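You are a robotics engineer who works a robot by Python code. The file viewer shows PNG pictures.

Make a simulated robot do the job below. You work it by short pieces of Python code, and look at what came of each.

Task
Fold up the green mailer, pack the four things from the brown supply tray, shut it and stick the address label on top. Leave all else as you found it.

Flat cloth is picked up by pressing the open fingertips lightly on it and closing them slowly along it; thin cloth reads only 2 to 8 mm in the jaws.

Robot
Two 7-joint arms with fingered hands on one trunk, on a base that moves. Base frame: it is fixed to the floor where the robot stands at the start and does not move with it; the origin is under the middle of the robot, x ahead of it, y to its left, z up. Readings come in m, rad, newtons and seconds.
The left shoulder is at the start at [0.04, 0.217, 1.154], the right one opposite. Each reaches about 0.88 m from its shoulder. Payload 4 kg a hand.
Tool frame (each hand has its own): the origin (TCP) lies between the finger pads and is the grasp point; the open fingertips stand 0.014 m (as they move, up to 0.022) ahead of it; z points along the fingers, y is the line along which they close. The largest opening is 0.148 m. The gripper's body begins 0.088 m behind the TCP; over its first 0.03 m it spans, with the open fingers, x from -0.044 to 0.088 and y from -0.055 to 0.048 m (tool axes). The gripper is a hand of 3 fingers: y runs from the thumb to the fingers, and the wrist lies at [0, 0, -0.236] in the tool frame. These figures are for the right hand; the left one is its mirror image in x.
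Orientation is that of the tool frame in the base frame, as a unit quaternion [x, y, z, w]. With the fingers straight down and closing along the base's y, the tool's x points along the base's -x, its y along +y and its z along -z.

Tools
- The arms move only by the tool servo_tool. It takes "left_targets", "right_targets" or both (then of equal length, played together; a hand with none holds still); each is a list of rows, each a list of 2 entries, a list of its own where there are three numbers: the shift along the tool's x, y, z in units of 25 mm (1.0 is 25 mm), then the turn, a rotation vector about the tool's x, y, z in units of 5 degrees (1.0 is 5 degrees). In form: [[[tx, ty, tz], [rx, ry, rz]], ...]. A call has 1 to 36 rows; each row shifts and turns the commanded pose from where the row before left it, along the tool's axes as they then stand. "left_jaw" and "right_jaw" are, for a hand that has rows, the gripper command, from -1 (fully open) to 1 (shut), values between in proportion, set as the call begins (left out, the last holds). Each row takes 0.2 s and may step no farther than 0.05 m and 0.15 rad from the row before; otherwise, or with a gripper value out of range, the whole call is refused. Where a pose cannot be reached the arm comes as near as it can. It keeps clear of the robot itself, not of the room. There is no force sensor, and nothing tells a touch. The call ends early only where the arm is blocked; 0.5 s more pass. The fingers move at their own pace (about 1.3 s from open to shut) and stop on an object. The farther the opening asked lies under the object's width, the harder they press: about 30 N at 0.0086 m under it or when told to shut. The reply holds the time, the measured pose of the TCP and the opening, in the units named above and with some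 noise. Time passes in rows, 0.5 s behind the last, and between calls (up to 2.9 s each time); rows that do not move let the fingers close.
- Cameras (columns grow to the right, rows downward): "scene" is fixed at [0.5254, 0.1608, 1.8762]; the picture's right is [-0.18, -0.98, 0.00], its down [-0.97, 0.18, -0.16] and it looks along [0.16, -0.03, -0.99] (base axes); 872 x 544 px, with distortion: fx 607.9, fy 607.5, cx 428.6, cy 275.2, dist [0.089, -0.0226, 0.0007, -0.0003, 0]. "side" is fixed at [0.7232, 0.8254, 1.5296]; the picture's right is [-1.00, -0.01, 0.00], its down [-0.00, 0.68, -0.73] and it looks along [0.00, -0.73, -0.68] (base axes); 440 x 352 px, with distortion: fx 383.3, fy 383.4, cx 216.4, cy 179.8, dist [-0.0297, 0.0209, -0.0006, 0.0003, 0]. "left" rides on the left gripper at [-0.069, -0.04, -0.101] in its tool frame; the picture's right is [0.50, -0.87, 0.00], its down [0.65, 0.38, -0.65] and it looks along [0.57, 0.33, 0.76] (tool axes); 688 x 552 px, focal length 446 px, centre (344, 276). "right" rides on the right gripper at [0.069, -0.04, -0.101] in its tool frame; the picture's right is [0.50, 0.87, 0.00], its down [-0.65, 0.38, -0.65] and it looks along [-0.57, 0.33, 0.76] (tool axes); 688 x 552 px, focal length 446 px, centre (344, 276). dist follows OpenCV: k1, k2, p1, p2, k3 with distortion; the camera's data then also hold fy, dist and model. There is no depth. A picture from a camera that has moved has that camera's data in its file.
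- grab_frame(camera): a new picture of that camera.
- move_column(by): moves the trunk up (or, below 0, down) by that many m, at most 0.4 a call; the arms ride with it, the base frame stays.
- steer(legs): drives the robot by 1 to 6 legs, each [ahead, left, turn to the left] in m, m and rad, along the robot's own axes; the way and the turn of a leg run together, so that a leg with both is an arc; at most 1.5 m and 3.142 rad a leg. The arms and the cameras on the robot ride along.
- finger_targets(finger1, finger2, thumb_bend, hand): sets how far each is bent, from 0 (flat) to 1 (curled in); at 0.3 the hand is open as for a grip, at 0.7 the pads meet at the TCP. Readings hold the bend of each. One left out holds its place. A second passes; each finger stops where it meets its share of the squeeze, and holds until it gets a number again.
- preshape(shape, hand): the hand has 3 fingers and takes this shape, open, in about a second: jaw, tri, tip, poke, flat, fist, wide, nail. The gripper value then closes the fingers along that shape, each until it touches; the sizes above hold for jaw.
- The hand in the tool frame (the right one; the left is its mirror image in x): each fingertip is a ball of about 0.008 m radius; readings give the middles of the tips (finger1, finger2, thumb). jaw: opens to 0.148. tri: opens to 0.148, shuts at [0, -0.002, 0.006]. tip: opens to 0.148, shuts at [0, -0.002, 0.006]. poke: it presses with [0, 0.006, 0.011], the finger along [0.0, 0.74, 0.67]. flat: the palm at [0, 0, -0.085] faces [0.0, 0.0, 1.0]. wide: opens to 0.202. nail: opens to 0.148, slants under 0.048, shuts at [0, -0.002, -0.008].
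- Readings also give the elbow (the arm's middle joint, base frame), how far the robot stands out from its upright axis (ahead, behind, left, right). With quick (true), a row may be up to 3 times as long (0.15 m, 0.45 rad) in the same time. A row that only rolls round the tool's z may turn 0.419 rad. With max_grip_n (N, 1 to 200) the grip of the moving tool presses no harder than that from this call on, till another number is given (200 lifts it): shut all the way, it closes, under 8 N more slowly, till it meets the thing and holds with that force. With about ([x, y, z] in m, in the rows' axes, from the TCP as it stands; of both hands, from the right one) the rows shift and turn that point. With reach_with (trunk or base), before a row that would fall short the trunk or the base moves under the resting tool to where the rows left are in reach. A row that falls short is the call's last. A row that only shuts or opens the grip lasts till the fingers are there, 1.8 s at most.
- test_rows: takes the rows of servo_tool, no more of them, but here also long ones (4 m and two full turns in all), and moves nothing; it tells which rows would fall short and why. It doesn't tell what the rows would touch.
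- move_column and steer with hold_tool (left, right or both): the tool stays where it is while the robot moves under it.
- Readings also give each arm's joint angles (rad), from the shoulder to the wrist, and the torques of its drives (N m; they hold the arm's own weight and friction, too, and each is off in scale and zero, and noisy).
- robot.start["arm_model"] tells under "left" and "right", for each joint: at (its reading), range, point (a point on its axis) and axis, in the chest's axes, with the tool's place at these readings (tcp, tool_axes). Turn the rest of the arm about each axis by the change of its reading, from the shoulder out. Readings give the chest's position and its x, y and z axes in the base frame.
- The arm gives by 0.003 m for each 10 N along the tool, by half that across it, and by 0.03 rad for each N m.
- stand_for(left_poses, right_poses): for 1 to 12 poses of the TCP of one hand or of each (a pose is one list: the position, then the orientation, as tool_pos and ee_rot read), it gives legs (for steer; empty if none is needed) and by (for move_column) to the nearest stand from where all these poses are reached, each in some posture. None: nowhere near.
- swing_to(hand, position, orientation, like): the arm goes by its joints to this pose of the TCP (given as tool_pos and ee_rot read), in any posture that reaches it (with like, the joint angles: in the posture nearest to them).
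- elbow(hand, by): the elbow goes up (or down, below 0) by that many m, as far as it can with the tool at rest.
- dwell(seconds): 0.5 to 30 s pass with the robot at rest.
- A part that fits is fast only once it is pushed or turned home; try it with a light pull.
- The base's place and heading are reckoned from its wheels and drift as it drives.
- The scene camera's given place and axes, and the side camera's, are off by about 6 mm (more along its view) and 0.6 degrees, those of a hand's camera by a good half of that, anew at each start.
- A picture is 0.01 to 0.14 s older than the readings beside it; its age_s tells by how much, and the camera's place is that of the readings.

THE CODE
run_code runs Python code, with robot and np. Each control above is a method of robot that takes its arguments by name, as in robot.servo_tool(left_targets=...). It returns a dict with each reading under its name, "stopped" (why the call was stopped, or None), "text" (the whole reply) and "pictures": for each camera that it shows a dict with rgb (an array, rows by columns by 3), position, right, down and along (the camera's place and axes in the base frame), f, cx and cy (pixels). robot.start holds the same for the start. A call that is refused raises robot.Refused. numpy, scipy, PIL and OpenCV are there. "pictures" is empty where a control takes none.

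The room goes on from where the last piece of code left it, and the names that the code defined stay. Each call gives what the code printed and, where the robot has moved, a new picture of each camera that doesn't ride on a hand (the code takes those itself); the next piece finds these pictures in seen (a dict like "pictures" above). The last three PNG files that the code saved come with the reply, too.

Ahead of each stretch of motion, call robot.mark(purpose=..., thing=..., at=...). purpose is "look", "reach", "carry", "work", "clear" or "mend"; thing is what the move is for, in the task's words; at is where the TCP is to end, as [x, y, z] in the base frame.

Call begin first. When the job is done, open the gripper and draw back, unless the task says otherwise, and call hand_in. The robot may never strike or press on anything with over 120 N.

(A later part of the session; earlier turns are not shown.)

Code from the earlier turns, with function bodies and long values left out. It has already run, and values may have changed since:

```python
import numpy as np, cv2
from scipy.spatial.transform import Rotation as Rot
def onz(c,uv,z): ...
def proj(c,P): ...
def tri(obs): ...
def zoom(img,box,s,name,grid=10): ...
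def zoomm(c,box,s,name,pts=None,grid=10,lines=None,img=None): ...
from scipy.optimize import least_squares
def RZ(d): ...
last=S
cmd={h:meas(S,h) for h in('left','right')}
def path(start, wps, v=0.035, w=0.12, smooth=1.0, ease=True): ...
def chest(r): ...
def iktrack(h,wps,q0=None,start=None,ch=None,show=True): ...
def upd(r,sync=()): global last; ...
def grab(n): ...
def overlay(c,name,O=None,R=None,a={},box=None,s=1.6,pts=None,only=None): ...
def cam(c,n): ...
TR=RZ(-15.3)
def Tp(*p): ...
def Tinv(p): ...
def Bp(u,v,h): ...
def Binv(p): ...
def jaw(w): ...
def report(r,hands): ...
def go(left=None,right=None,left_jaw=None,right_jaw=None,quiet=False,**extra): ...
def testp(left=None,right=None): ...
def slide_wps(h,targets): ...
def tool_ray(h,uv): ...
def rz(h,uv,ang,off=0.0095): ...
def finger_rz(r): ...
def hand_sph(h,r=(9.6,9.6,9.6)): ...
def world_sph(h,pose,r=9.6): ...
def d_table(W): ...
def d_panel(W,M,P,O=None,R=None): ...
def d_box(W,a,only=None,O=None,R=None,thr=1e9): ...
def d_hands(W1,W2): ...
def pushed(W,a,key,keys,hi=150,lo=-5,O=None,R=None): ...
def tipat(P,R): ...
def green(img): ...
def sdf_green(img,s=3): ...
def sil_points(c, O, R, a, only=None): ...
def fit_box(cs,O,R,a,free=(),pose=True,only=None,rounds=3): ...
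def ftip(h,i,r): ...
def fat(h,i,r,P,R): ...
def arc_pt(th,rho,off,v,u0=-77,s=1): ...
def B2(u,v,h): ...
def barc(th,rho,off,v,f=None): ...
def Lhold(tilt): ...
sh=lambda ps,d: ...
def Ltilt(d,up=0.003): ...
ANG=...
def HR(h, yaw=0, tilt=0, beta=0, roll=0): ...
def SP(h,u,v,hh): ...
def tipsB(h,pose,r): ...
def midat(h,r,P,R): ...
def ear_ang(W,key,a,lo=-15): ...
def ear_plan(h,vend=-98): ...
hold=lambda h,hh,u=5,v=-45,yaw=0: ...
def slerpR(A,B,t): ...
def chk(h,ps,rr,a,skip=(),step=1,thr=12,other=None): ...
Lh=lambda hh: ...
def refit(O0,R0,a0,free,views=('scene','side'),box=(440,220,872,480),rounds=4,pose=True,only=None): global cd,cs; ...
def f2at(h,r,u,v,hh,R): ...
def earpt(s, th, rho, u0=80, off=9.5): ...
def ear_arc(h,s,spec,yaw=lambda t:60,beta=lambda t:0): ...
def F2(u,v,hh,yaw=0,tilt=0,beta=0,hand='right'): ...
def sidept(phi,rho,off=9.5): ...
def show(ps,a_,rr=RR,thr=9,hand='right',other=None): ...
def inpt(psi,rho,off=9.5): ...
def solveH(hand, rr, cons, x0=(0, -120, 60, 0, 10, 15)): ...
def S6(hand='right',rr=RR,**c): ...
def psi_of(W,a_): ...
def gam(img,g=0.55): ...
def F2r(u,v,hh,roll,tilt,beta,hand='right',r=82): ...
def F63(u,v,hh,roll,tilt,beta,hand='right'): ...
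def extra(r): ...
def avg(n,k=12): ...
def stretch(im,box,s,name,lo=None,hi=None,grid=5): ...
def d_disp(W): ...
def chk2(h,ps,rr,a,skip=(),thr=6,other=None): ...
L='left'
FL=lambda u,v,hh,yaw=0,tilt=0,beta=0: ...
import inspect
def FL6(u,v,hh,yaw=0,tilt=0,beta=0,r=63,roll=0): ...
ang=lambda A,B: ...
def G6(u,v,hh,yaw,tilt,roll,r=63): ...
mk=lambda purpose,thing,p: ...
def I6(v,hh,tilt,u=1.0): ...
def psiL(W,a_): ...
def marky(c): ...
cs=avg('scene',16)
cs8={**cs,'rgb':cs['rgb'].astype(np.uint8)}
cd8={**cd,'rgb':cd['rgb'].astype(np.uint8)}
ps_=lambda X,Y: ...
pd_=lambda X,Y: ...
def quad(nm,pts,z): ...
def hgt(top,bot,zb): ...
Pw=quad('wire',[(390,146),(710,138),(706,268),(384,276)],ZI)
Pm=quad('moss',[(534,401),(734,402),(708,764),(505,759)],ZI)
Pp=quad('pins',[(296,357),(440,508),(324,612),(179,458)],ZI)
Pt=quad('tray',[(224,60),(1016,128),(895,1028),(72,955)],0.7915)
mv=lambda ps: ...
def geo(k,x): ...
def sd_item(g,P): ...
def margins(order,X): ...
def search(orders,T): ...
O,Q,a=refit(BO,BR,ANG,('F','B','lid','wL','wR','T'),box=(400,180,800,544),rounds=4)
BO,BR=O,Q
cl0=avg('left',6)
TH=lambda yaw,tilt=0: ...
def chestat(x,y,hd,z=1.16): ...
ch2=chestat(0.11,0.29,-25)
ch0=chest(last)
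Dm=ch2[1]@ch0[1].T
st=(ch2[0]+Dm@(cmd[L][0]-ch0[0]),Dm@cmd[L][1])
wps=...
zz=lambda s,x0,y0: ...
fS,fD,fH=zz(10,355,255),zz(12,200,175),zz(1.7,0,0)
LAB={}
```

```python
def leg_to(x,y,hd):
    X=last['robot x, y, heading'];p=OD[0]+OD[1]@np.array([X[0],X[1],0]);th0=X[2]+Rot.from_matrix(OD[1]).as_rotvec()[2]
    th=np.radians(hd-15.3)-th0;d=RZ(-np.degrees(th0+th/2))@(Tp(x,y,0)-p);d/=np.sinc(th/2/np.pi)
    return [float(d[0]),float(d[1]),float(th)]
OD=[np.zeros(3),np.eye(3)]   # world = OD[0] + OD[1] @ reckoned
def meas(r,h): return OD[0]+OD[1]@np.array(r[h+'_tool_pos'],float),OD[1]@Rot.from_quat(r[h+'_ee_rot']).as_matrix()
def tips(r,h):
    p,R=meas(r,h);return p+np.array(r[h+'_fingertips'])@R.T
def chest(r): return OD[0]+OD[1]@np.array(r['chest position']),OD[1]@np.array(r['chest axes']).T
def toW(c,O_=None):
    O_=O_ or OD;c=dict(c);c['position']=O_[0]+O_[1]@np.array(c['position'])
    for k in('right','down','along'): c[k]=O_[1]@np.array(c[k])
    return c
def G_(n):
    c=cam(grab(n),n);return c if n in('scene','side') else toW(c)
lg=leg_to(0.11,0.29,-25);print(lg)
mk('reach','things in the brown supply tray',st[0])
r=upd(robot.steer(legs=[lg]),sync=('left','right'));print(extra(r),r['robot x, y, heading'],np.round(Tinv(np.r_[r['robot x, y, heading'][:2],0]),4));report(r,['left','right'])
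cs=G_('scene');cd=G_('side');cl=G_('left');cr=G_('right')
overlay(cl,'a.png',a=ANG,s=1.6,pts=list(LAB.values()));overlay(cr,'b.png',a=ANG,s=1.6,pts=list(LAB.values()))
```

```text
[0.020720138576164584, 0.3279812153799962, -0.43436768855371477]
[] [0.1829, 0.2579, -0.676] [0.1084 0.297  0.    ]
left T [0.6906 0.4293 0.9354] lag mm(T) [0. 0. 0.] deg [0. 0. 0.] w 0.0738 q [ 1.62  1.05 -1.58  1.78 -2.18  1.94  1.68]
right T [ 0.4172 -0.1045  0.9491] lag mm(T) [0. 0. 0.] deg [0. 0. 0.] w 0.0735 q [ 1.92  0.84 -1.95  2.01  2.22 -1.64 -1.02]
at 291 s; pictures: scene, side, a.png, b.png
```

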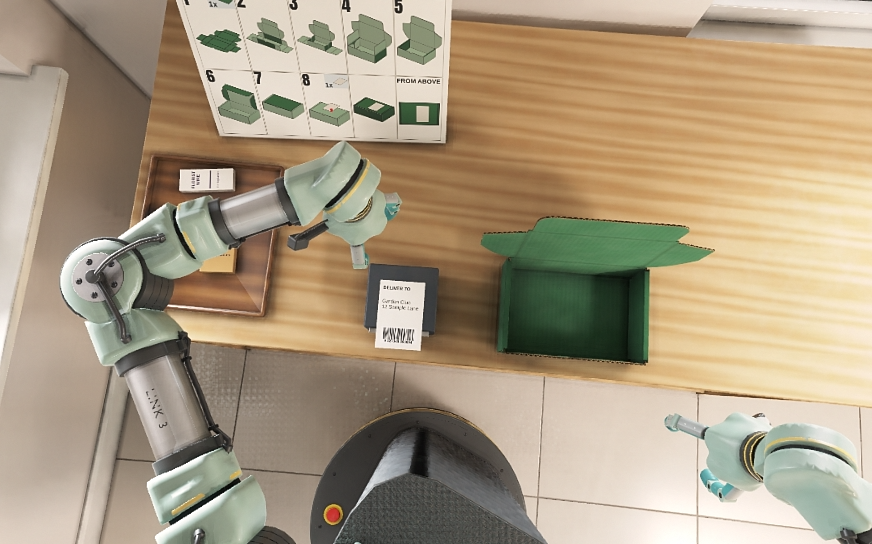

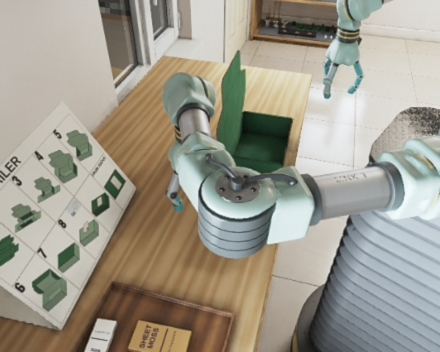

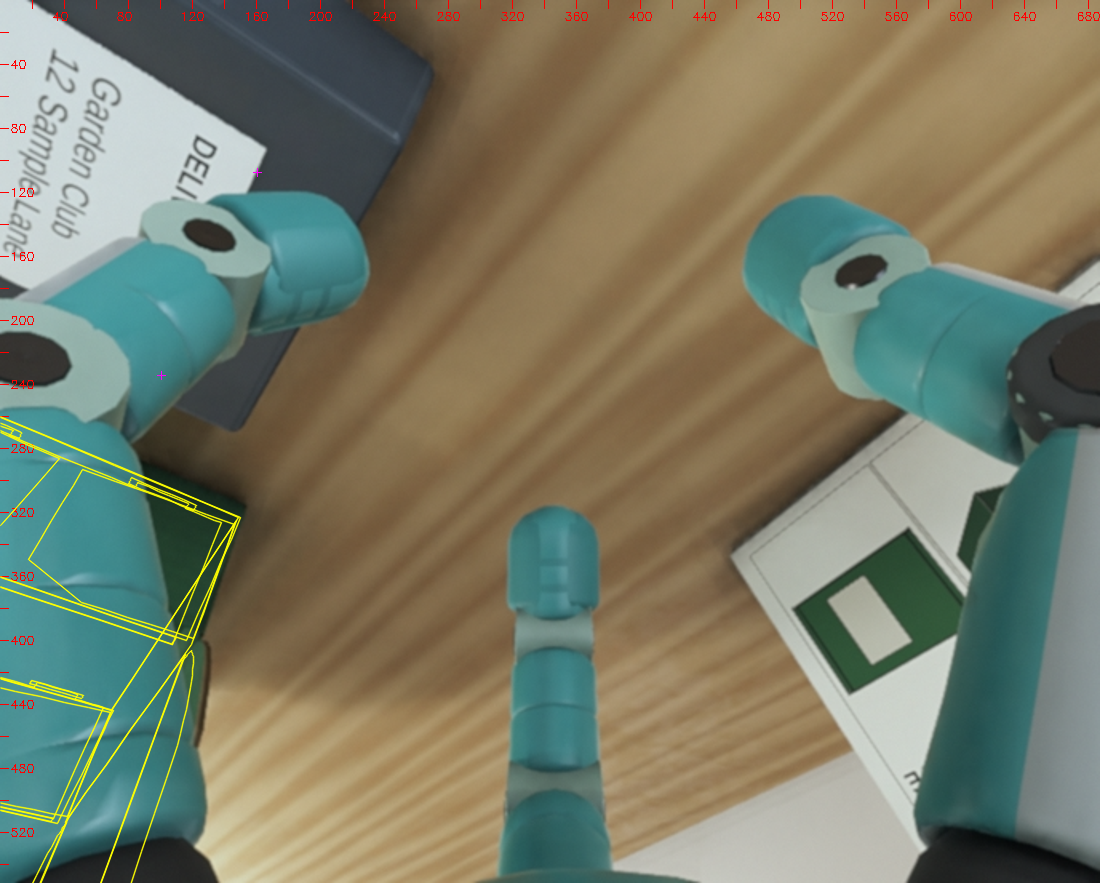

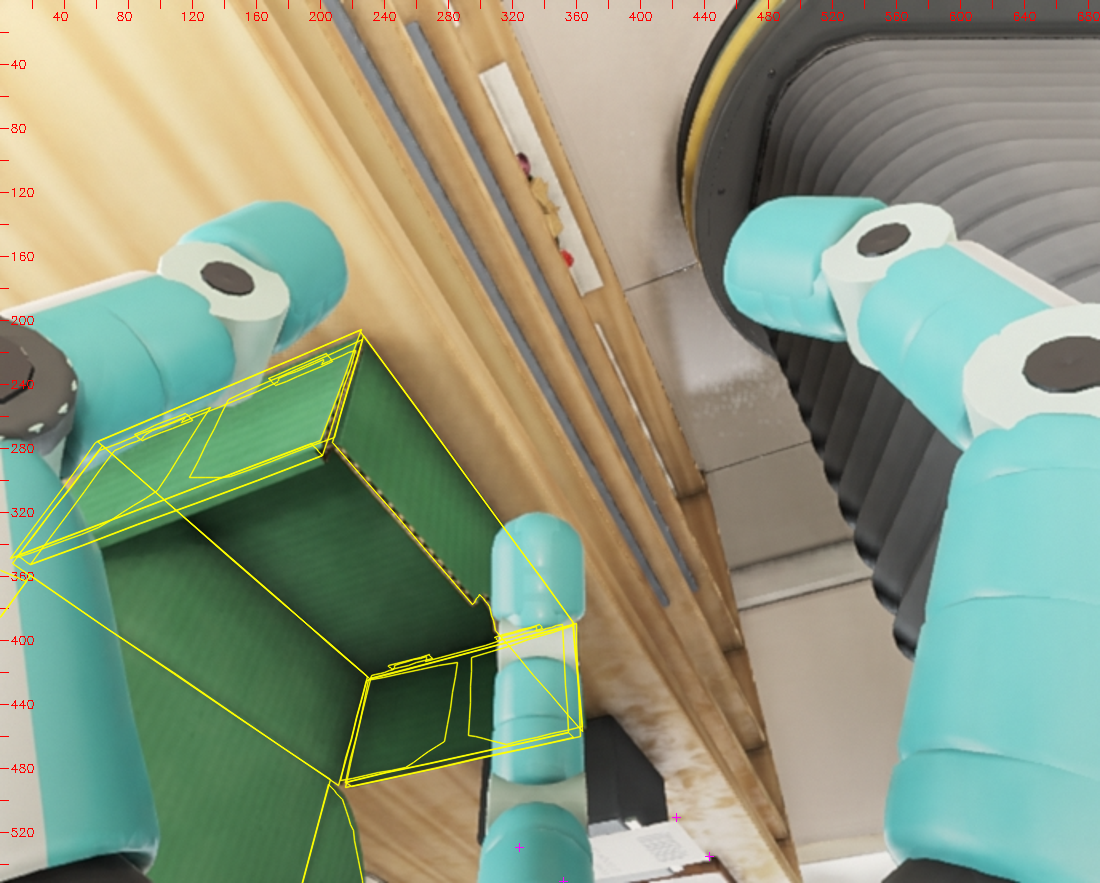

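```python
def fit_od(obs,apply=True,wyaw=0.3):
    # obs: (camera in the present world estimate, pixel, world point)
    piv=meas(last,L)[0]*[1,1,0]
    def T(x): Rz=RZ(x[2]);return [piv-Rz@piv+np.r_[x[:2],0]/1000,Rz]
    def f(x): return np.concatenate([proj(toW(c,T(x)),P)[0]-uv for c,uv,P in obs]+[[x[2]*wyaw]])
    so=least_squares(f,np.zeros(3));print('shift at hand (T mm)',np.round(Tinv(np.r_[so.x[:2],0])[:2],1),'yaw',round(so.x[2],2),'res',np.round(so.fun,1))
    if apply:
        t=T(so.x);OD[0]=t[0]+t[1]@OD[0];OD[1]=t[1]@OD[1]
        for k in cmd: cmd[k]=(t[0]+t[1]@cmd[k][0],t[1]@cmd[k][1])
    return so.x
f16=zz(1.6,0,0)
fit_od([(cl,f16(267,148),LAB['FL']),(cl,f16(246,506),Bp(78,120.3,-2.6)),(cr,f16(364,334),Bp(-78,-120.3,-2.6)),(cr,f16(711,860),LAB['NL'])])
MOSS=Tp(0.6761,0.6931,0.7955)
def over(c,yaw,cy,z):
    R=TH(yaw);p=c-R[:,1]*cy/1000;return (np.r_[p[:2],z],R)
g=over(MOSS,4,-12.5,0.845)
pm=path(cmd[L],[(g[0]+Tp(0,-0.05,0.045),g[1]),g],0.035,0.1,smooth=2);print(len(pm),testp(left=pm))
def jr(r): return jaw((2*r-16)/1000)
mk('reach','sheet moss',over(MOSS,4,-12.5,0.797)[0])
r=go(left=pm,left_jaw=jr(58));print(r['left_fingertips'])
cl=avg('left',4);cl['rgb']=cl['rgb'].astype(np.uint8)
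W3=lambda P:[TR@p for p in P]
zoomm(cl,(0,0,688,552),1.8,'a.png',grid=20,lines=[np.array(W3(list(P)+[P[0]])) for P in (Pm,Pw,Pp,Pt)])
```

```text
shift at hand (T mm) [ 0.8 -6.8] yaw -0.29 res [-1.1  1.1  1.8 -0.1  1.1  1.5  0.8 -0.6 -0.1]
11 every row is in reach
TEXT ["left joints allow a turn about the tool's z of: [4.538, -1.396]"]
left T [0.677  0.6827 0.8458] lag mm(T) [1.8 2.  0.8] deg [-0.1 -0.  -0.2] w 0.0981 q [ 1.37  1.53 -1.61  1.61 -2.06  1.58  1.53]
[[-0.0503, 0.029, 0.0066], [0.0501, 0.0278, 0.0055], [-0.0001, -0.0583, 0.0061]]
at 294 s; pictures: scene, side, a.png
```

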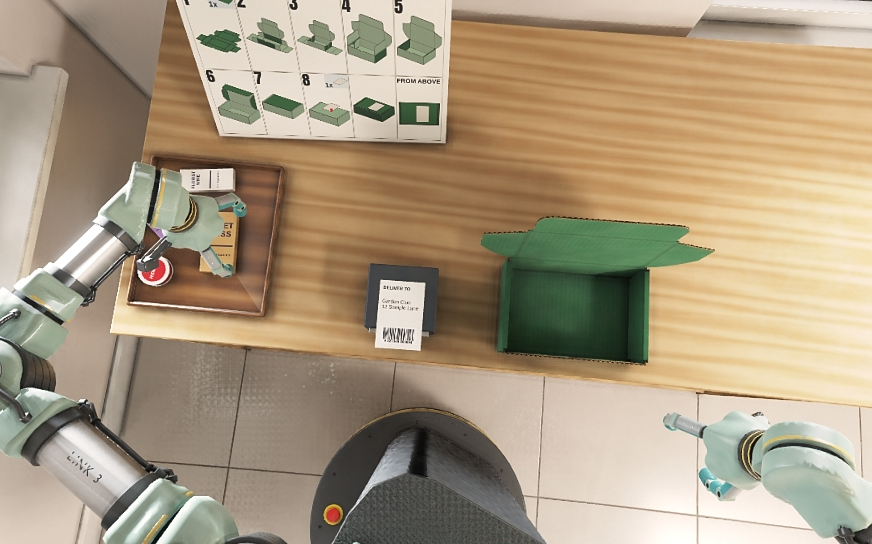

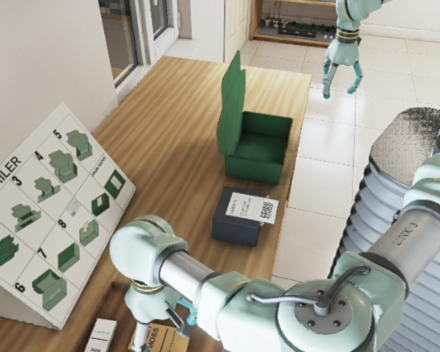

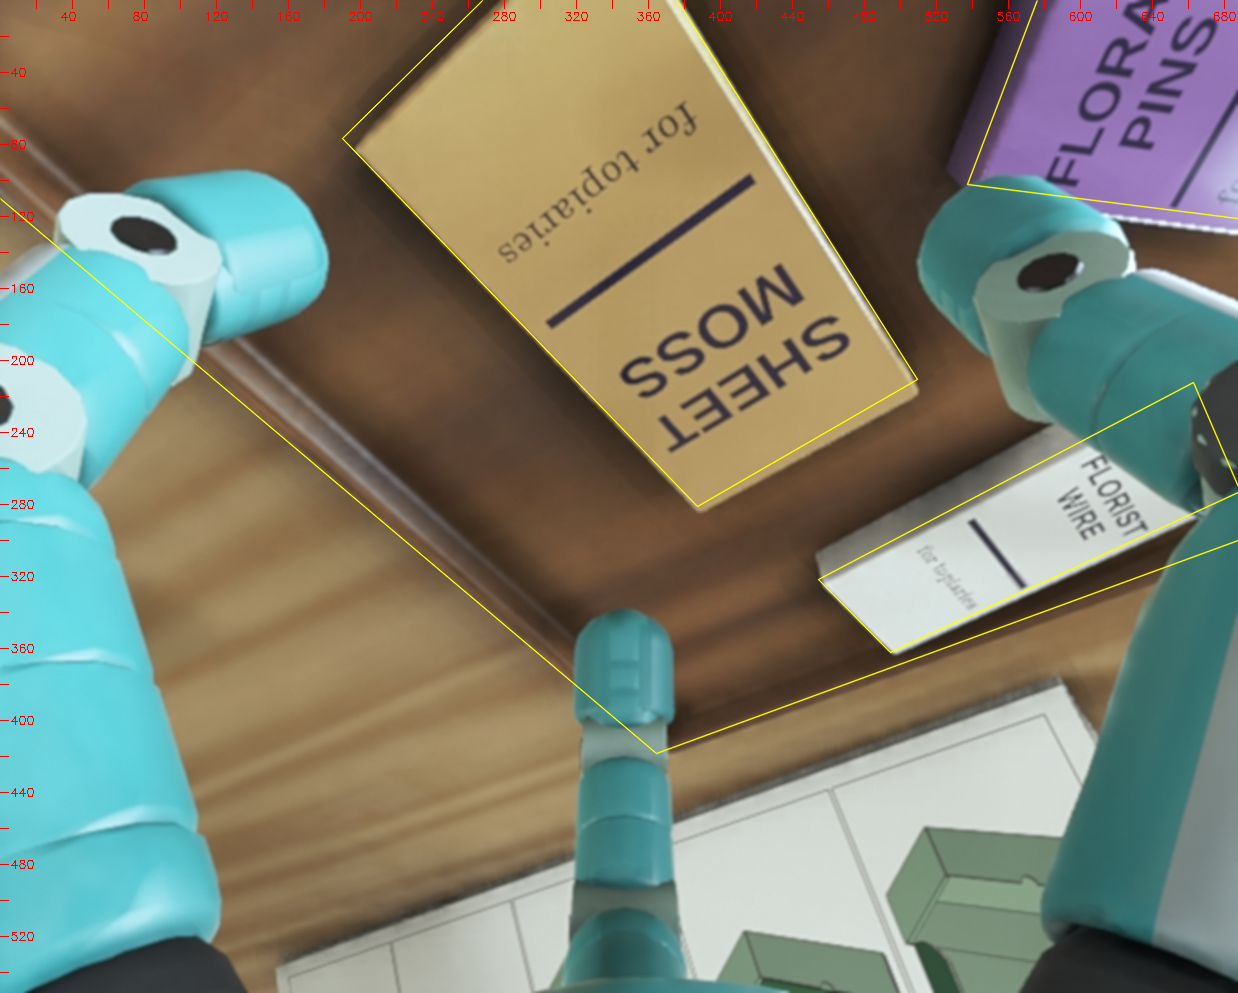

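```python
f18=zz(1.8,0,0)
for nm,s_,h_ in [('moss NR',(708,764),(356,151)),('moss FR',(734,402),(698,512)),('moss FL',(534,401),(918,394)),('wire NR',(706,268),(818,578)),('wire FR',(710,138),(892,654)),('wire NR bottom',(720,281),(816,552)),('pins S top',(324,612),(968,188)),('pins S top2',(440,508),(968,188)),('pins bottom',(457,519),(948,172))]:
    P,e=tri([(cs8,ps_(*s_)),(cl,f18(*h_))]);print(nm,np.round(Tinv(P),4),e)
for z in (0.794,0.7955,0.797):
    A=[Tinv(onz(cl,f18(*p),z)) for p in ((356,151),(698,512),(918,394))];print(z,np.round(A,4).tolist(),np.linalg.norm(A[0]-A[1]),np.linalg.norm(A[2]-A[1]))
T_=onz(cl,f18(818,578),0.7955);zs=np.arange(0.775,0.79,0.0005);print('wire bottom',zs[np.argmin([np.linalg.norm((onz(cl,f18(816,552),z)-T_)[:2]) for z in zs])])
zoom(gam(cl['rgb'],.7),(330,230,688,450),3.5,'a.png')
```

```text
moss NR [0.6245 0.66   0.7946] [array([ 0.2, -0.8]), array([-2.9, -4.1])]
moss FR [0.7337 0.6673 0.797 ] [array([-0.1, -0.2]), array([-0.8, -0.4])]
moss FL [0.7274 0.7248 0.8009] [array([-0.2, -0.2]), array([-1.3, -0.3])]
wire NR [0.7745 0.6815 0.7952] [array([0.1, 0. ]), array([0.2, 0.1])]
wire FR [0.8154 0.6858 0.796 ] [array([-0.1, -0.1]), array([-0.4, -0.1])]
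wire NR bottom [0.7748 0.6817 0.7845] [array([-0.4, -0.5]), array([-2.2, -0.8])]
pins S top [0.6412 0.7341 0.8929] [array([0., 0.]), array([0.3, 0.1])]
pins S top2 [0.6929 0.7486 0.7967] [array([-0.1, -0.1]), array([-0.4, -0.1])]
pins bottom [0.6923 0.7475 0.7874] [array([-0.3, -0.3]), array([-1.9, -0.5])]
0.794 [[0.626, 0.6596, 0.794], [0.7365, 0.6663, 0.794], [0.7333, 0.7251, 0.794]] 0.11076761614493896 0.05887169254551504
0.7955 [[0.6258, 0.6602, 0.7955], [0.7353, 0.6669, 0.7955], [0.7321, 0.7251, 0.7955]] 0.10966581624959831 0.058286098786773155
0.797 [[0.6257, 0.6609, 0.797], [0.7341, 0.6675, 0.797], [0.731, 0.7251, 0.797]] 0.10856401635425723 0.05770050502803138
wire bottom 0.7859999999999988
at 294 s; pictures: a.png
```

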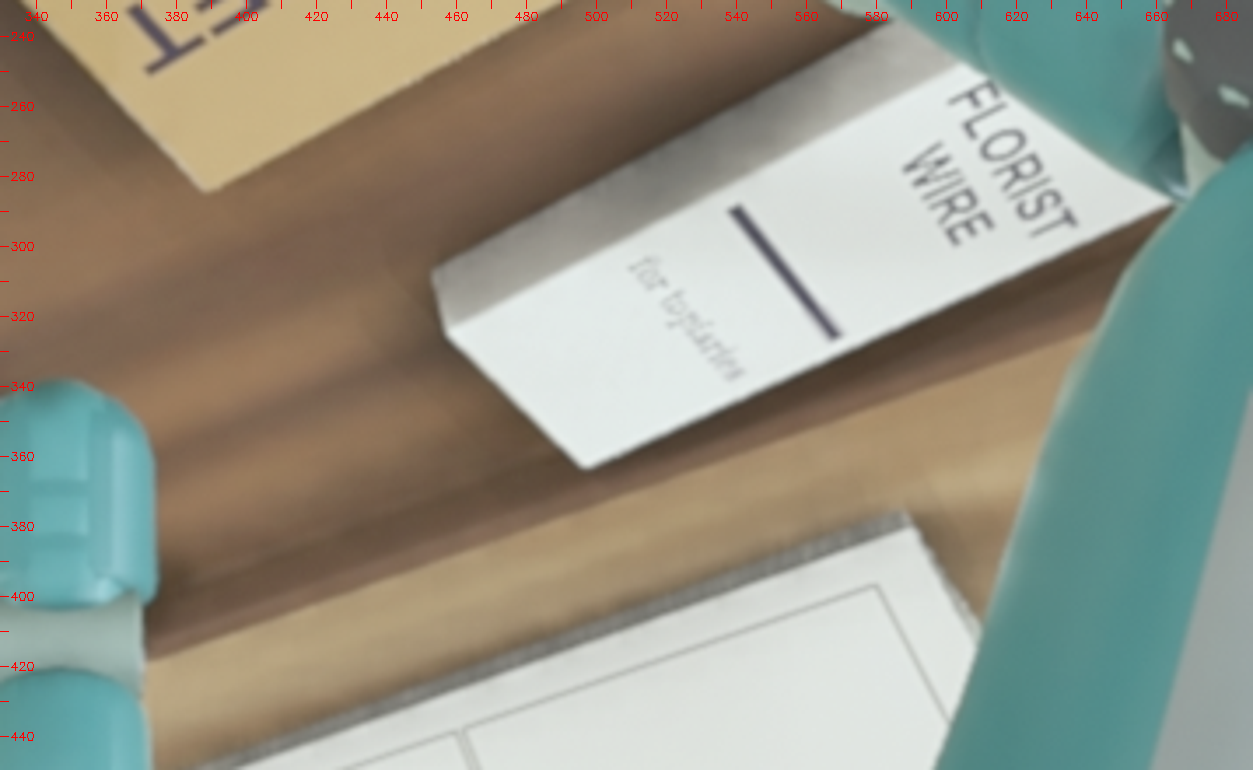

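```python
MOSS=Tp(0.6784,0.6929,0.7965)
g=over(MOSS,3.6,-12.5,0.7995)
pm=path(cmd[L],[((g[0]+[0,0,0.012]),g[1],0.012),(*g,0.005)])
r=go(left=pm);print(np.round(tips(r,L)@TR,4).tolist())
r=go(left=[g]*3,left_jaw=1,max_grip_n=12);print(np.round(tips(r,L)@TR,4).tolist(),r['left_bend'],r['time'])
cl=G_('left');zoom(cl['rgb'],(0,0,688,552),1.5,'a.png',grid=20)
```

```text
TEXT ["left joints allow a turn about the tool's z of: [4.538, -1.396]"]
left T [0.6796 0.6819 0.7996] lag mm(T) [2.  1.5 0.1] deg [-0.2 -0.1  0.1] w 0.0977 q [ 1.27  1.48 -1.64  1.55 -1.99  1.41  1.6 ]
[[0.6276, 0.656, 0.793], [0.7279, 0.6511, 0.7943], [0.6831, 0.7401, 0.7933]]
TEXT ["left joints allow a turn about the tool's z of: [4.538, -1.396]"]
left T [0.679  0.6806 0.799 ] lag mm(T) [ 1.4  0.2 -0.5] deg [-0.2 -0.1 -0. ] w 0.0694 q [ 1.27  1.48 -1.64  1.55 -1.99  1.41  1.6 ]
[[0.647, 0.6603, 0.7953], [0.7082, 0.6574, 0.7948], [0.6813, 0.7271, 0.7927]] [0.54, 0.54, 0.49] 297.5
at 298 s; pictures: scene, side, a.png
```

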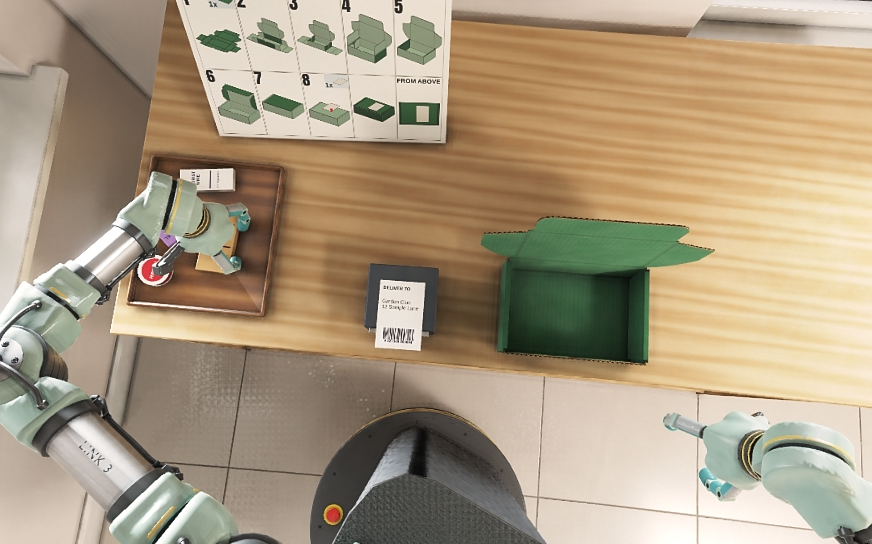

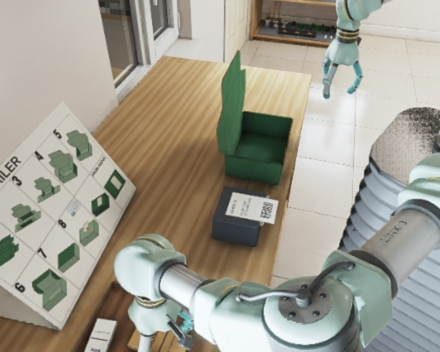

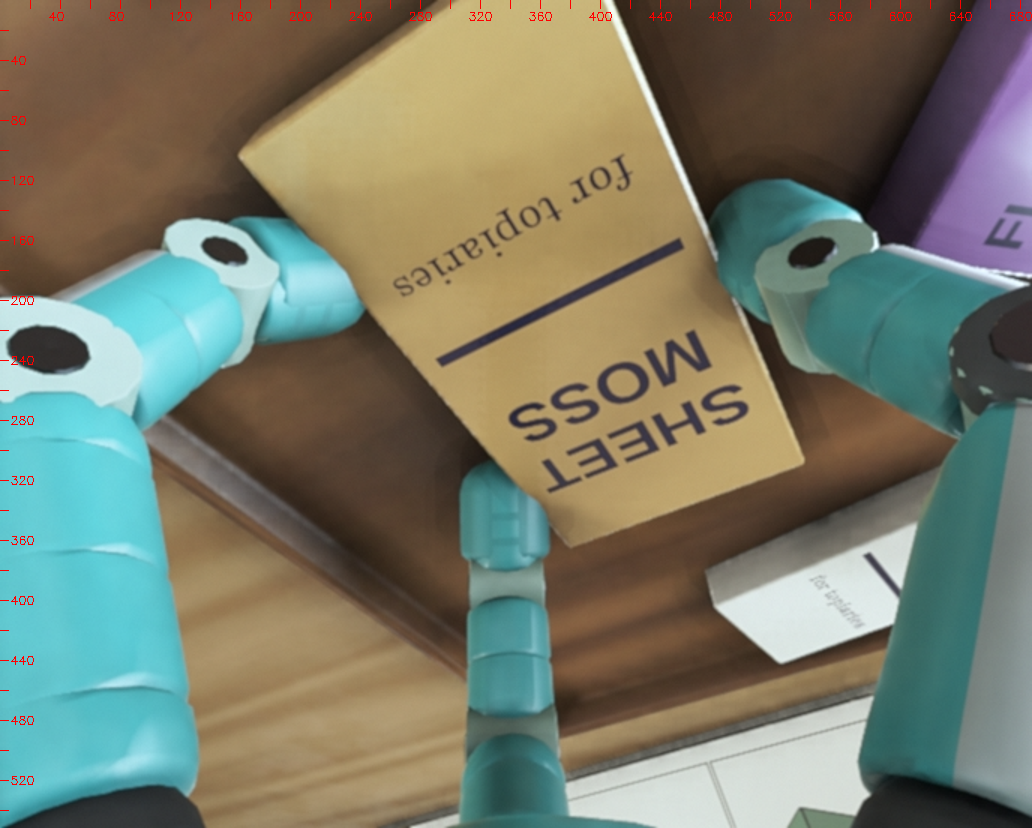

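```python
f15=zz(1.5,0,0)
def pnp(c,obj,uv,p0,R0):
    def f(x): return (proj(c,p0+x[:3]/1000+np.array(obj)/1000@(Rot.from_rotvec(np.radians(x[3:])).as_matrix()@R0).T)-uv).ravel()
    so=least_squares(lambda x:np.r_[f(x),x*0.02],np.zeros(6));x=so.x;p=p0+x[:3]/1000;R=Rot.from_rotvec(np.radians(x[3:])).as_matrix()@R0
    print('T',np.round(Tinv(p),4),'rot(T) deg',np.round(np.degrees(Rot.from_matrix(TR.T@R).as_rotvec()),1),'res',np.round(f(x),1));return p,R
pM,RM=pnp(cl,[(-54.8,-29.2,0),(54.8,-29.2,0),(54.8,29.2,0)],np.array([f15(240,155),f15(570,547),f15(804,461)]),MOSS,TR)
print(np.round((tips(last,L)-pM)@RM*1000,1))
zoom(gam(cl['rgb'],.8),(80,40,400,380),3.2,'a.png');print(last['left_joint torques'])
```

```text
T [0.6764 0.6902 0.7902] rot(T) deg [ 2.9 -7.5  0.6] res [ 0.2  0.4 -1.5 -0.1  1.  -0.4]
[[-28.7 -29.2  10.4]
 [ 32.  -33.    2. ]
 [  5.5  36.8   0. ]]
[7.75, 4.66, 5.5, 0.47, 0.13, -0.03, 0.13]
at 298 s; pictures: a.png
```

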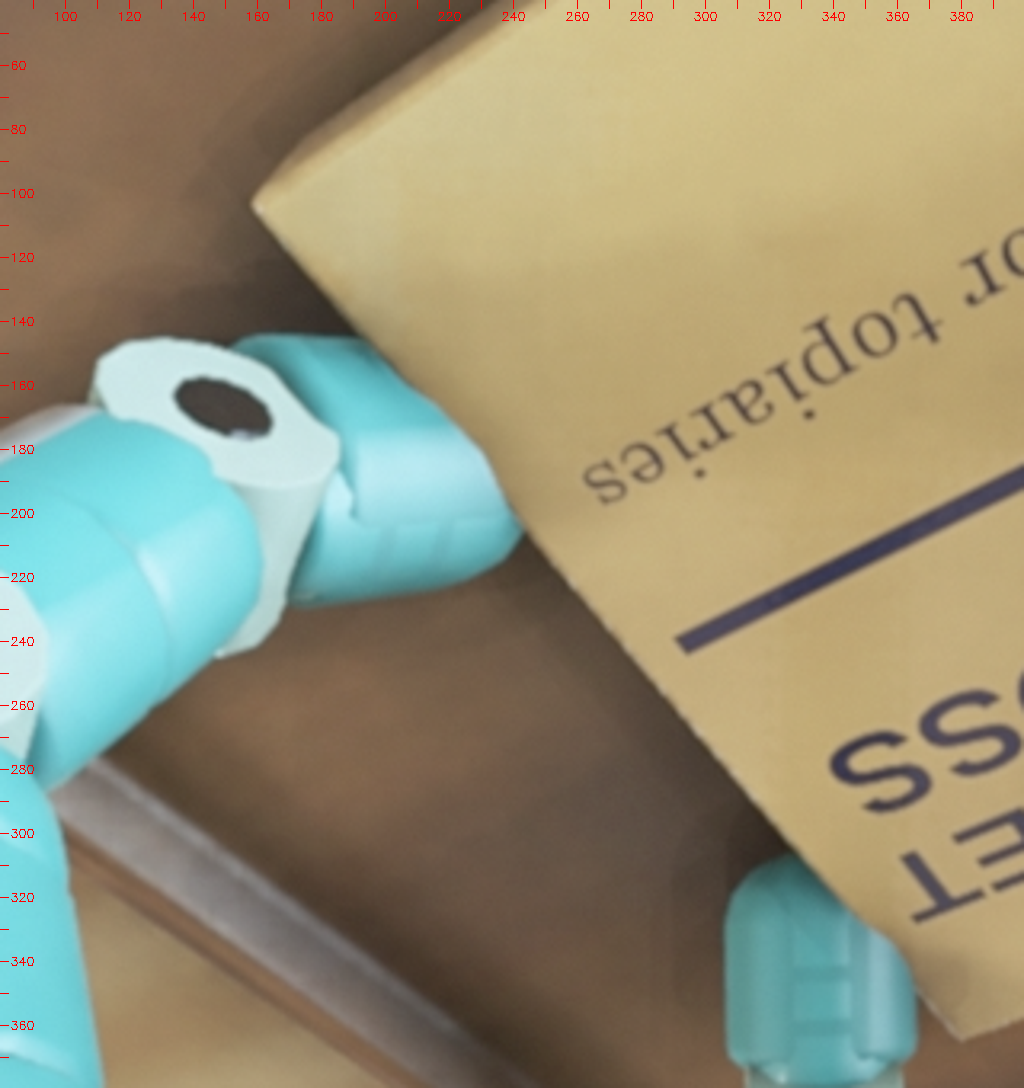

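```python
def pnp(c,obj,uv,p0,R0,lines=()):
    def ps(x): return p0+x[:3]/1000,Rot.from_rotvec(np.radians(x[3:])).as_matrix()@R0
    def f(x):
        p,R=ps(x);r=list((proj(c,p+np.array(obj)/1000@R.T)-uv).ravel())
        for A,B,q in lines:
            a,b=proj(c,p+np.array([A,B])/1000@R.T);d=(b-a)/np.linalg.norm(b-a);r.append(d[0]*(q[1]-a[1])-d[1]*(q[0]-a[0]))
        return np.array(r)
    so=least_squares(lambda x:np.r_[f(x),x*0.02],np.zeros(6));p,R=ps(so.x)
    print('T',np.round(Tinv(p),4),'rot(T) deg',np.round(np.degrees(Rot.from_matrix(TR.T@R).as_rotvec()),1),'res',np.round(f(so.x),1));return p,R
hx,hy=54.8,29.2;f32=zz(3.2,80,40)
pM,RM=pnp(cl,[(-hx,-hy,0),(hx,-hy,0),(hx,hy,0)],np.array([f32(251,205),f15(570,547),f15(804,461)]),MOSS,TR,lines=[((-hx,-hy,0),(-hx,hy,0),f32(562,0)),((hx,hy,0),(-hx,hy,0),f15(617,0))])
print(np.round((tips(last,L)-pM)@RM*1000,1))
cs=G_('scene');cd=G_('side')
zoomm(cs,(170,190,260,290),9,'a.png',grid=10,lines=[np.array(W3(list(Pm)+[Pm[0]]))])
```

```text
T [0.678  0.694  0.7958] rot(T) deg [-1.   0.2 -3.7] res [ 0.9  1.1 -2.   0.1  1.  -0.4  0.9 -0.1]
[[-28.8 -35.6  -1.2]
 [ 32.5 -34.5  -1.5]
 [  1.2  33.3  -2.5]]
at 298 s; pictures: a.png
```

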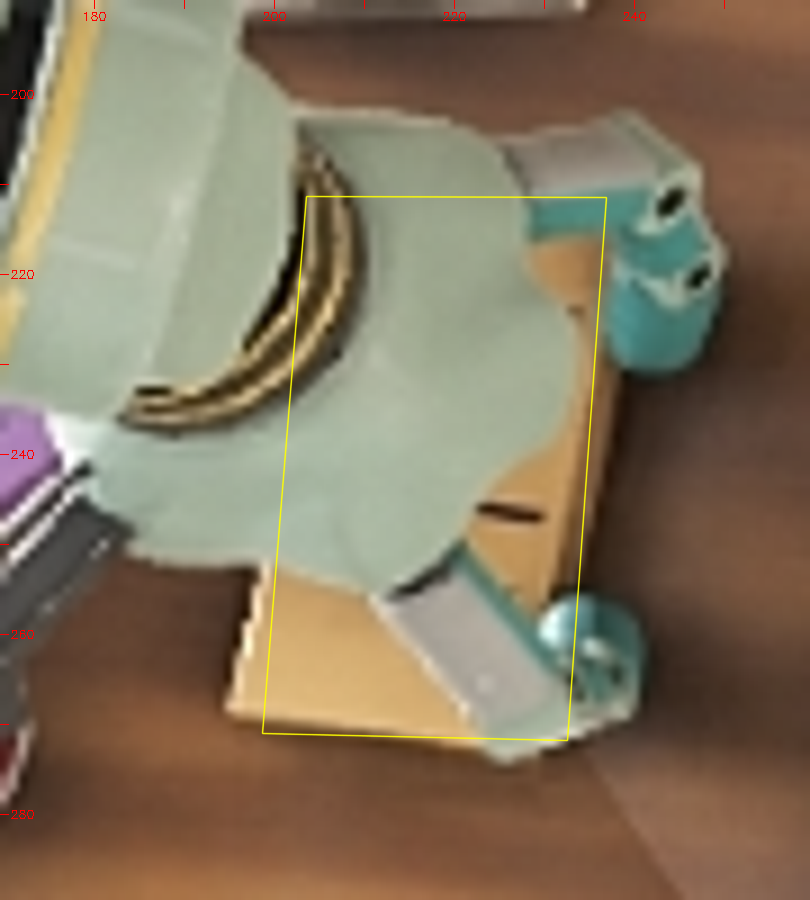

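```python
RD=TR@BR.T@HR(L,0,0,0)
TY=lambda a:RZ(a)@RD      # heading of the hand, turned left by a degrees from the default (fingers to the right)
byaw=lambda:float(np.degrees(Rot.from_matrix(TR.T@BR).as_rotvec()[2]))
def carry_path(dest,zc=0.905,ztop=0.83,v=0.034):
    p,R=cmd[L];pT=Tinv(p);dT=Tinv(dest[0]);S=lambda s:slerpR(R,dest[1],s)
    return path(cmd[L],[(p+[0,0,0.018],R,0.008),(Tp(pT[0]-0.01,pT[1]-0.025,0.86),S(0.05),0.02),(Tp((pT[0]+0.6)/2-0.01,0.53,zc),S(0.35),v),(Tp(0.596,0.33,zc),S(0.8),v),(Tp(0.597,dT[1]+0.045,zc),dest[1],v),(Tp(dT[0],dT[1],zc-0.02),dest[1],0.02),(Tp(dT[0],dT[1],ztop),dest[1],0.018)],v,0.12,smooth=1.5)
dM=(Bp(0,-59,16),TY(byaw()))
pc=carry_path(dM);chk2(L,pc,(40,40,47),ANG,thr=8);print(len(pc),testp(left=pc))
mk('carry','sheet moss',dM[0])
r=go(left=pc);print(r['left_bend'],np.round(Binv(tips(r,L))).tolist())
cl=G_('left');overlay({**cl,'rgb':gam(cl['rgb'],.75)},'a.png',a=ANG,s=1.6,only=['floor','iR','F','B','rR'])
```

```text
0 [ 81. 619.  21.] {} (7.7, 'f1d') 
dispenser 33
31 every row is in reach
TEXT ["left joints allow a turn about the tool's z of: [5.585, -0.698]"]
left T [0.6073 0.0027 0.8325] lag mm(T) [2.4 1.4 2.5] deg [-0.6 -0.1 -0.1] w 0.0656 q [ 1.4  -0.06 -1.56  0.96 -2.28  1.79  2.47]
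[0.57, 0.57, 0.5] [[-23.0, -78.0, 48.0], [29.0, -79.0, 48.0], [2.0, -11.0, 45.0]]
at 305 s; pictures: scene, side, a.png
```

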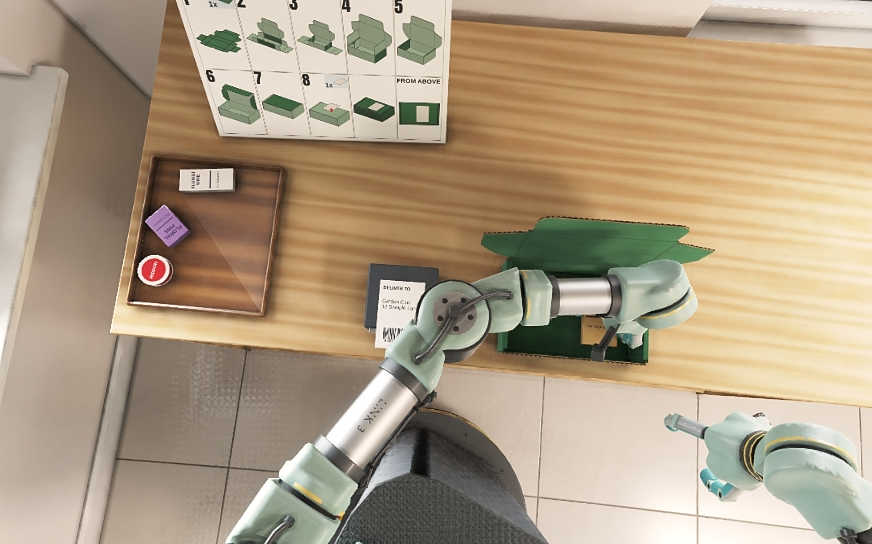

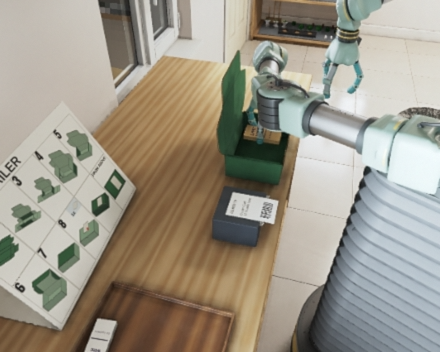

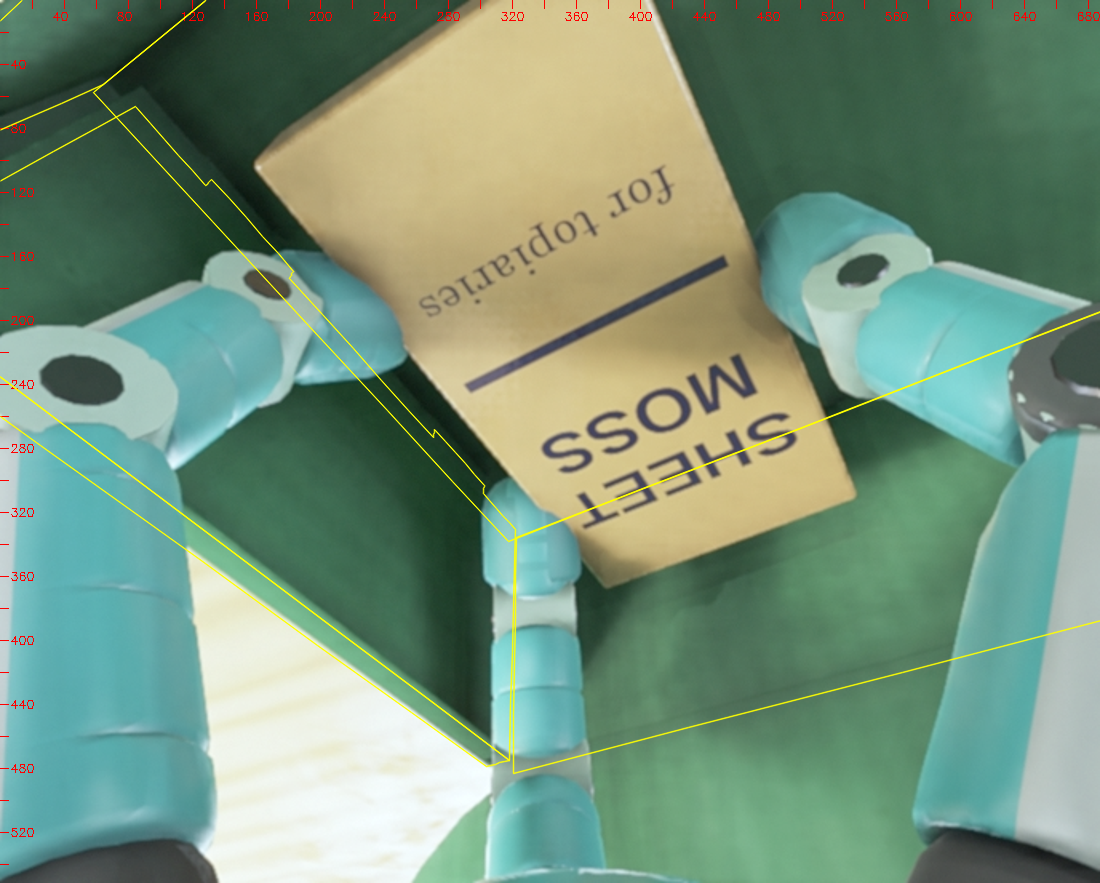

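```python
dM=(Bp(-1,-60,14),TY(byaw()))
pd_=path(cmd[L],[(dM[0]+[0,0,0.01],dM[1],0.01),(*dM,0.004)])
r=go(left=pd_);print(np.round(Binv(meas(r,L)[0]),1),r['left_joint torques'])
WIRE=Tp(0.7892,0.7309,0.7962)
def overY(c,a,cy,z,cx=0):
    R=TY(a);p=c-R[:,1]*cy/1000-R[:,0]*cx/1000;return (np.r_[p[:2],z],R)
gW=overY(WIRE,94,20,0.835)
def back_path(start,dest,zc=0.90,v=0.04,fr=(0.02,0.25,0.75)):
    p,R=start;pT=Tinv(p);dT=Tinv(dest[0]);S=lambda s:slerpR(R,dest[1],s)
    return path(start,[(p+[0,0,0.02],R,0.012),(Tp(pT[0]-0.002,pT[1]+0.004,zc-0.02),R,0.025),(Tp(0.597,pT[1]+0.06,zc),S(fr[0]),v),(Tp(0.598,0.33,zc),S(fr[1]),v),(Tp(dT[0]*0.6+0.24,0.6,zc-0.01),S(fr[2]),v),(Tp(dT[0],dT[1]-0.01,dT[2]+0.02),dest[1],0.025),(*dest,0.015)],v,0.13,smooth=1.5)
pb=back_path(dM,gW,fr=(0.02,0.2,0.68));print(len(pb),testp(left=pb));chk2(L,pb[1:],55,ANG,thr=5)
```

```text
TEXT ["left joints allow a turn about the tool's z of: [5.585, -0.698]"]
left T [0.6049 0.0013 0.7977] lag mm(T) [1.  0.9 2.7] deg [-0.2  0.1  0.1] w 0.0656 q [ 1.34 -0.09 -1.57  0.89 -2.29  1.73  2.47]
[  0.  -59.1  16.7] [21.53, -1.43, 4.22, 0.86, -0.02, -0.16, 0.02]
29 every row is in reach
dispenser 24
at 307 s; pictures: scene, side
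```

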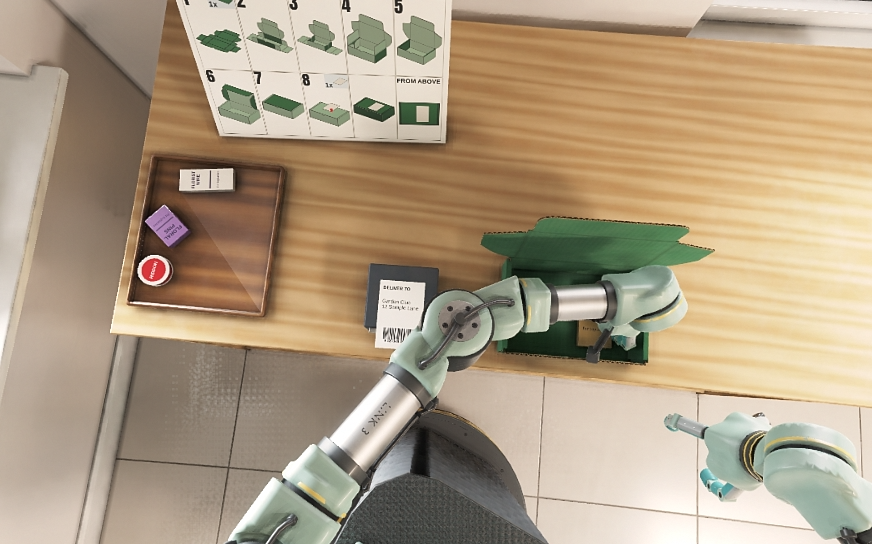

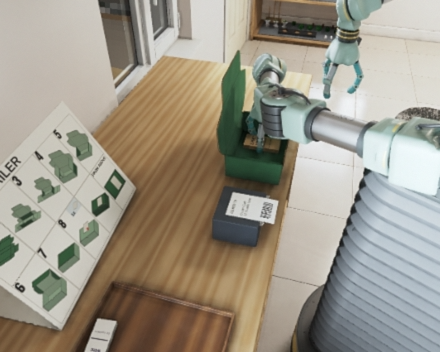

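```python
mk('clear','sheet moss',dM[0]+[0,0,0.09])
r=go(left=[(dM[0]-[0,0,0.001],dM[1])]*2,left_jaw=jr(62),quiet=True);print(r['left_bend'])
mk('reach','florist wire',overY(WIRE,94,20,0.7995)[0])
r=go(left=pb);print(r['left_bend'])
cl=avg('left',4);cl['rgb']=cl['rgb'].astype(np.uint8)
zoomm(cl,(0,0,688,552),1.8,'a.png',grid=20,lines=[np.array(W3(list(P)+[P[0]])) for P in (Pw,Pp,Pt)])
```

```text
TEXT ["left joints allow a turn about the tool's z of: [5.585, -0.698]"]
[0.48, 0.47, 0.43]
TEXT ["left joints allow a turn about the tool's z of: [5.76, -0.175]"]
left T [0.773  0.7309 0.8321] lag mm(T) [ 3.8  1.4 -2.9] deg [ 0.  0. -0.] w 0.1076 q [ 1.2   1.26 -1.34  0.94 -2.1   1.68  2.79]
[0.41, 0.41, 0.41]
at 315 s; pictures: scene, side, a.png
```

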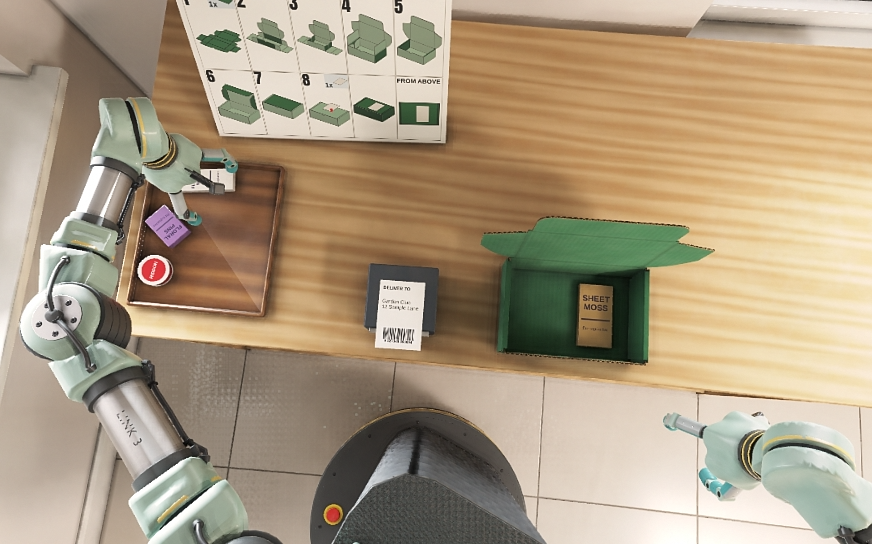

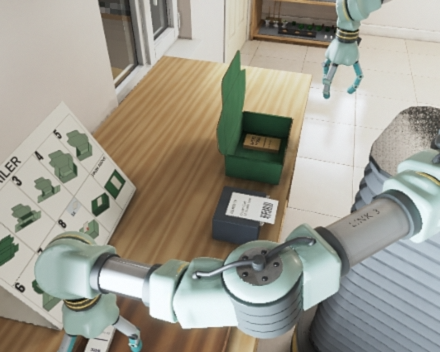

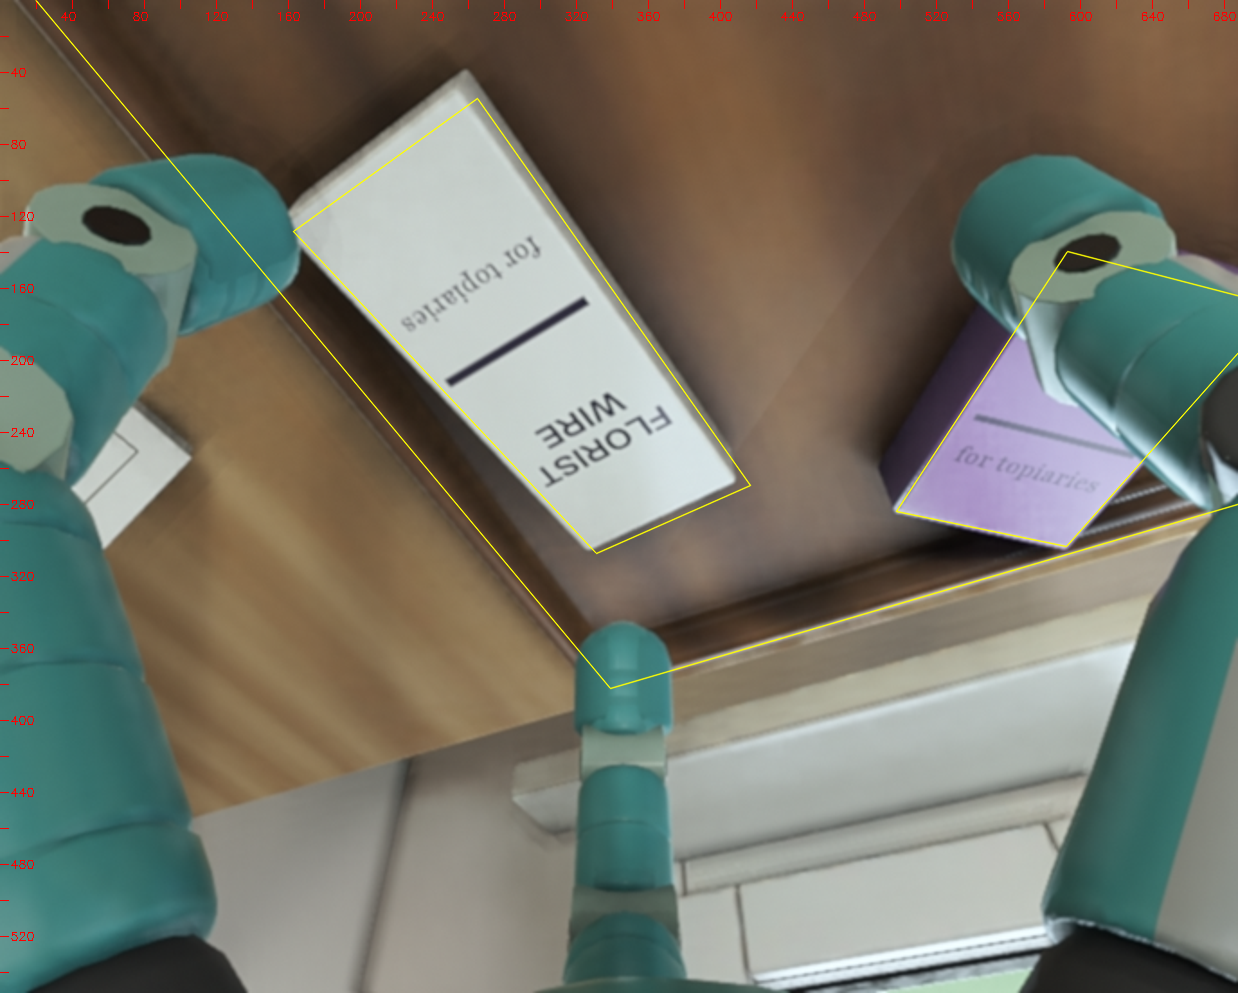

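```python
A=np.array([Tinv(onz(cl,f18(*p),0.7962)) for p in ((461,88),(288,222),(590,549),(736,482))]);print(np.round(A,4))
cW=A.mean(0);e=(A[2]-A[1]+A[3]-A[0])/2;print(np.round(cW,4),np.linalg.norm(e),np.degrees(np.arctan2(e[1],e[0])),np.linalg.norm(A[1]-A[0]),np.linalg.norm(A[2]-A[3]))
B_=np.array([Tinv(onz(cl,f18(*p),0.7965)) for p in ((897,510),(1066,547))]);print(np.round(B_,4),np.round(Pp,4))
def lagged(ps,k=1.0):
    d=meas(last,L)[0]-cmd[L][0];return (ps[0]-d*k*np.array([1,1,0]),ps[1])
gW=overY(TR@cW,95,21.5,0.7995)
for rr in (72,60): print(np.round([Tinv(gW[0]+gW[1]@ftip(L,i,rr)) for i in range(3)],4).tolist())
print(testp(left=[gW]))
```

```text
[[0.7758 0.679  0.7962]
 [0.8147 0.684  0.7962]
 [0.8038 0.7775 0.7962]
 [0.7652 0.7731 0.7962]]
[0.7899 0.7284 0.7962] 0.09443938490395841 96.54531097699271 0.03920621176330654 0.03888262249613653
[[0.735  0.7966 0.7965]
 [0.7017 0.8258 0.7965]] [[0.7353 0.7979 0.7955]
 [0.6931 0.749  0.7955]
 [0.6585 0.7777 0.7955]
 [0.7011 0.8268 0.7955]]
[[0.8098, 0.6676, 0.7935], [0.7989, 0.7918, 0.7935], [0.6967, 0.7203, 0.7935]]
[[0.8029, 0.6774, 0.7935], [0.7938, 0.7809, 0.7935], [0.7087, 0.7213, 0.7935]]
every row is in reach
at 315 s; pictures: scene, side
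```

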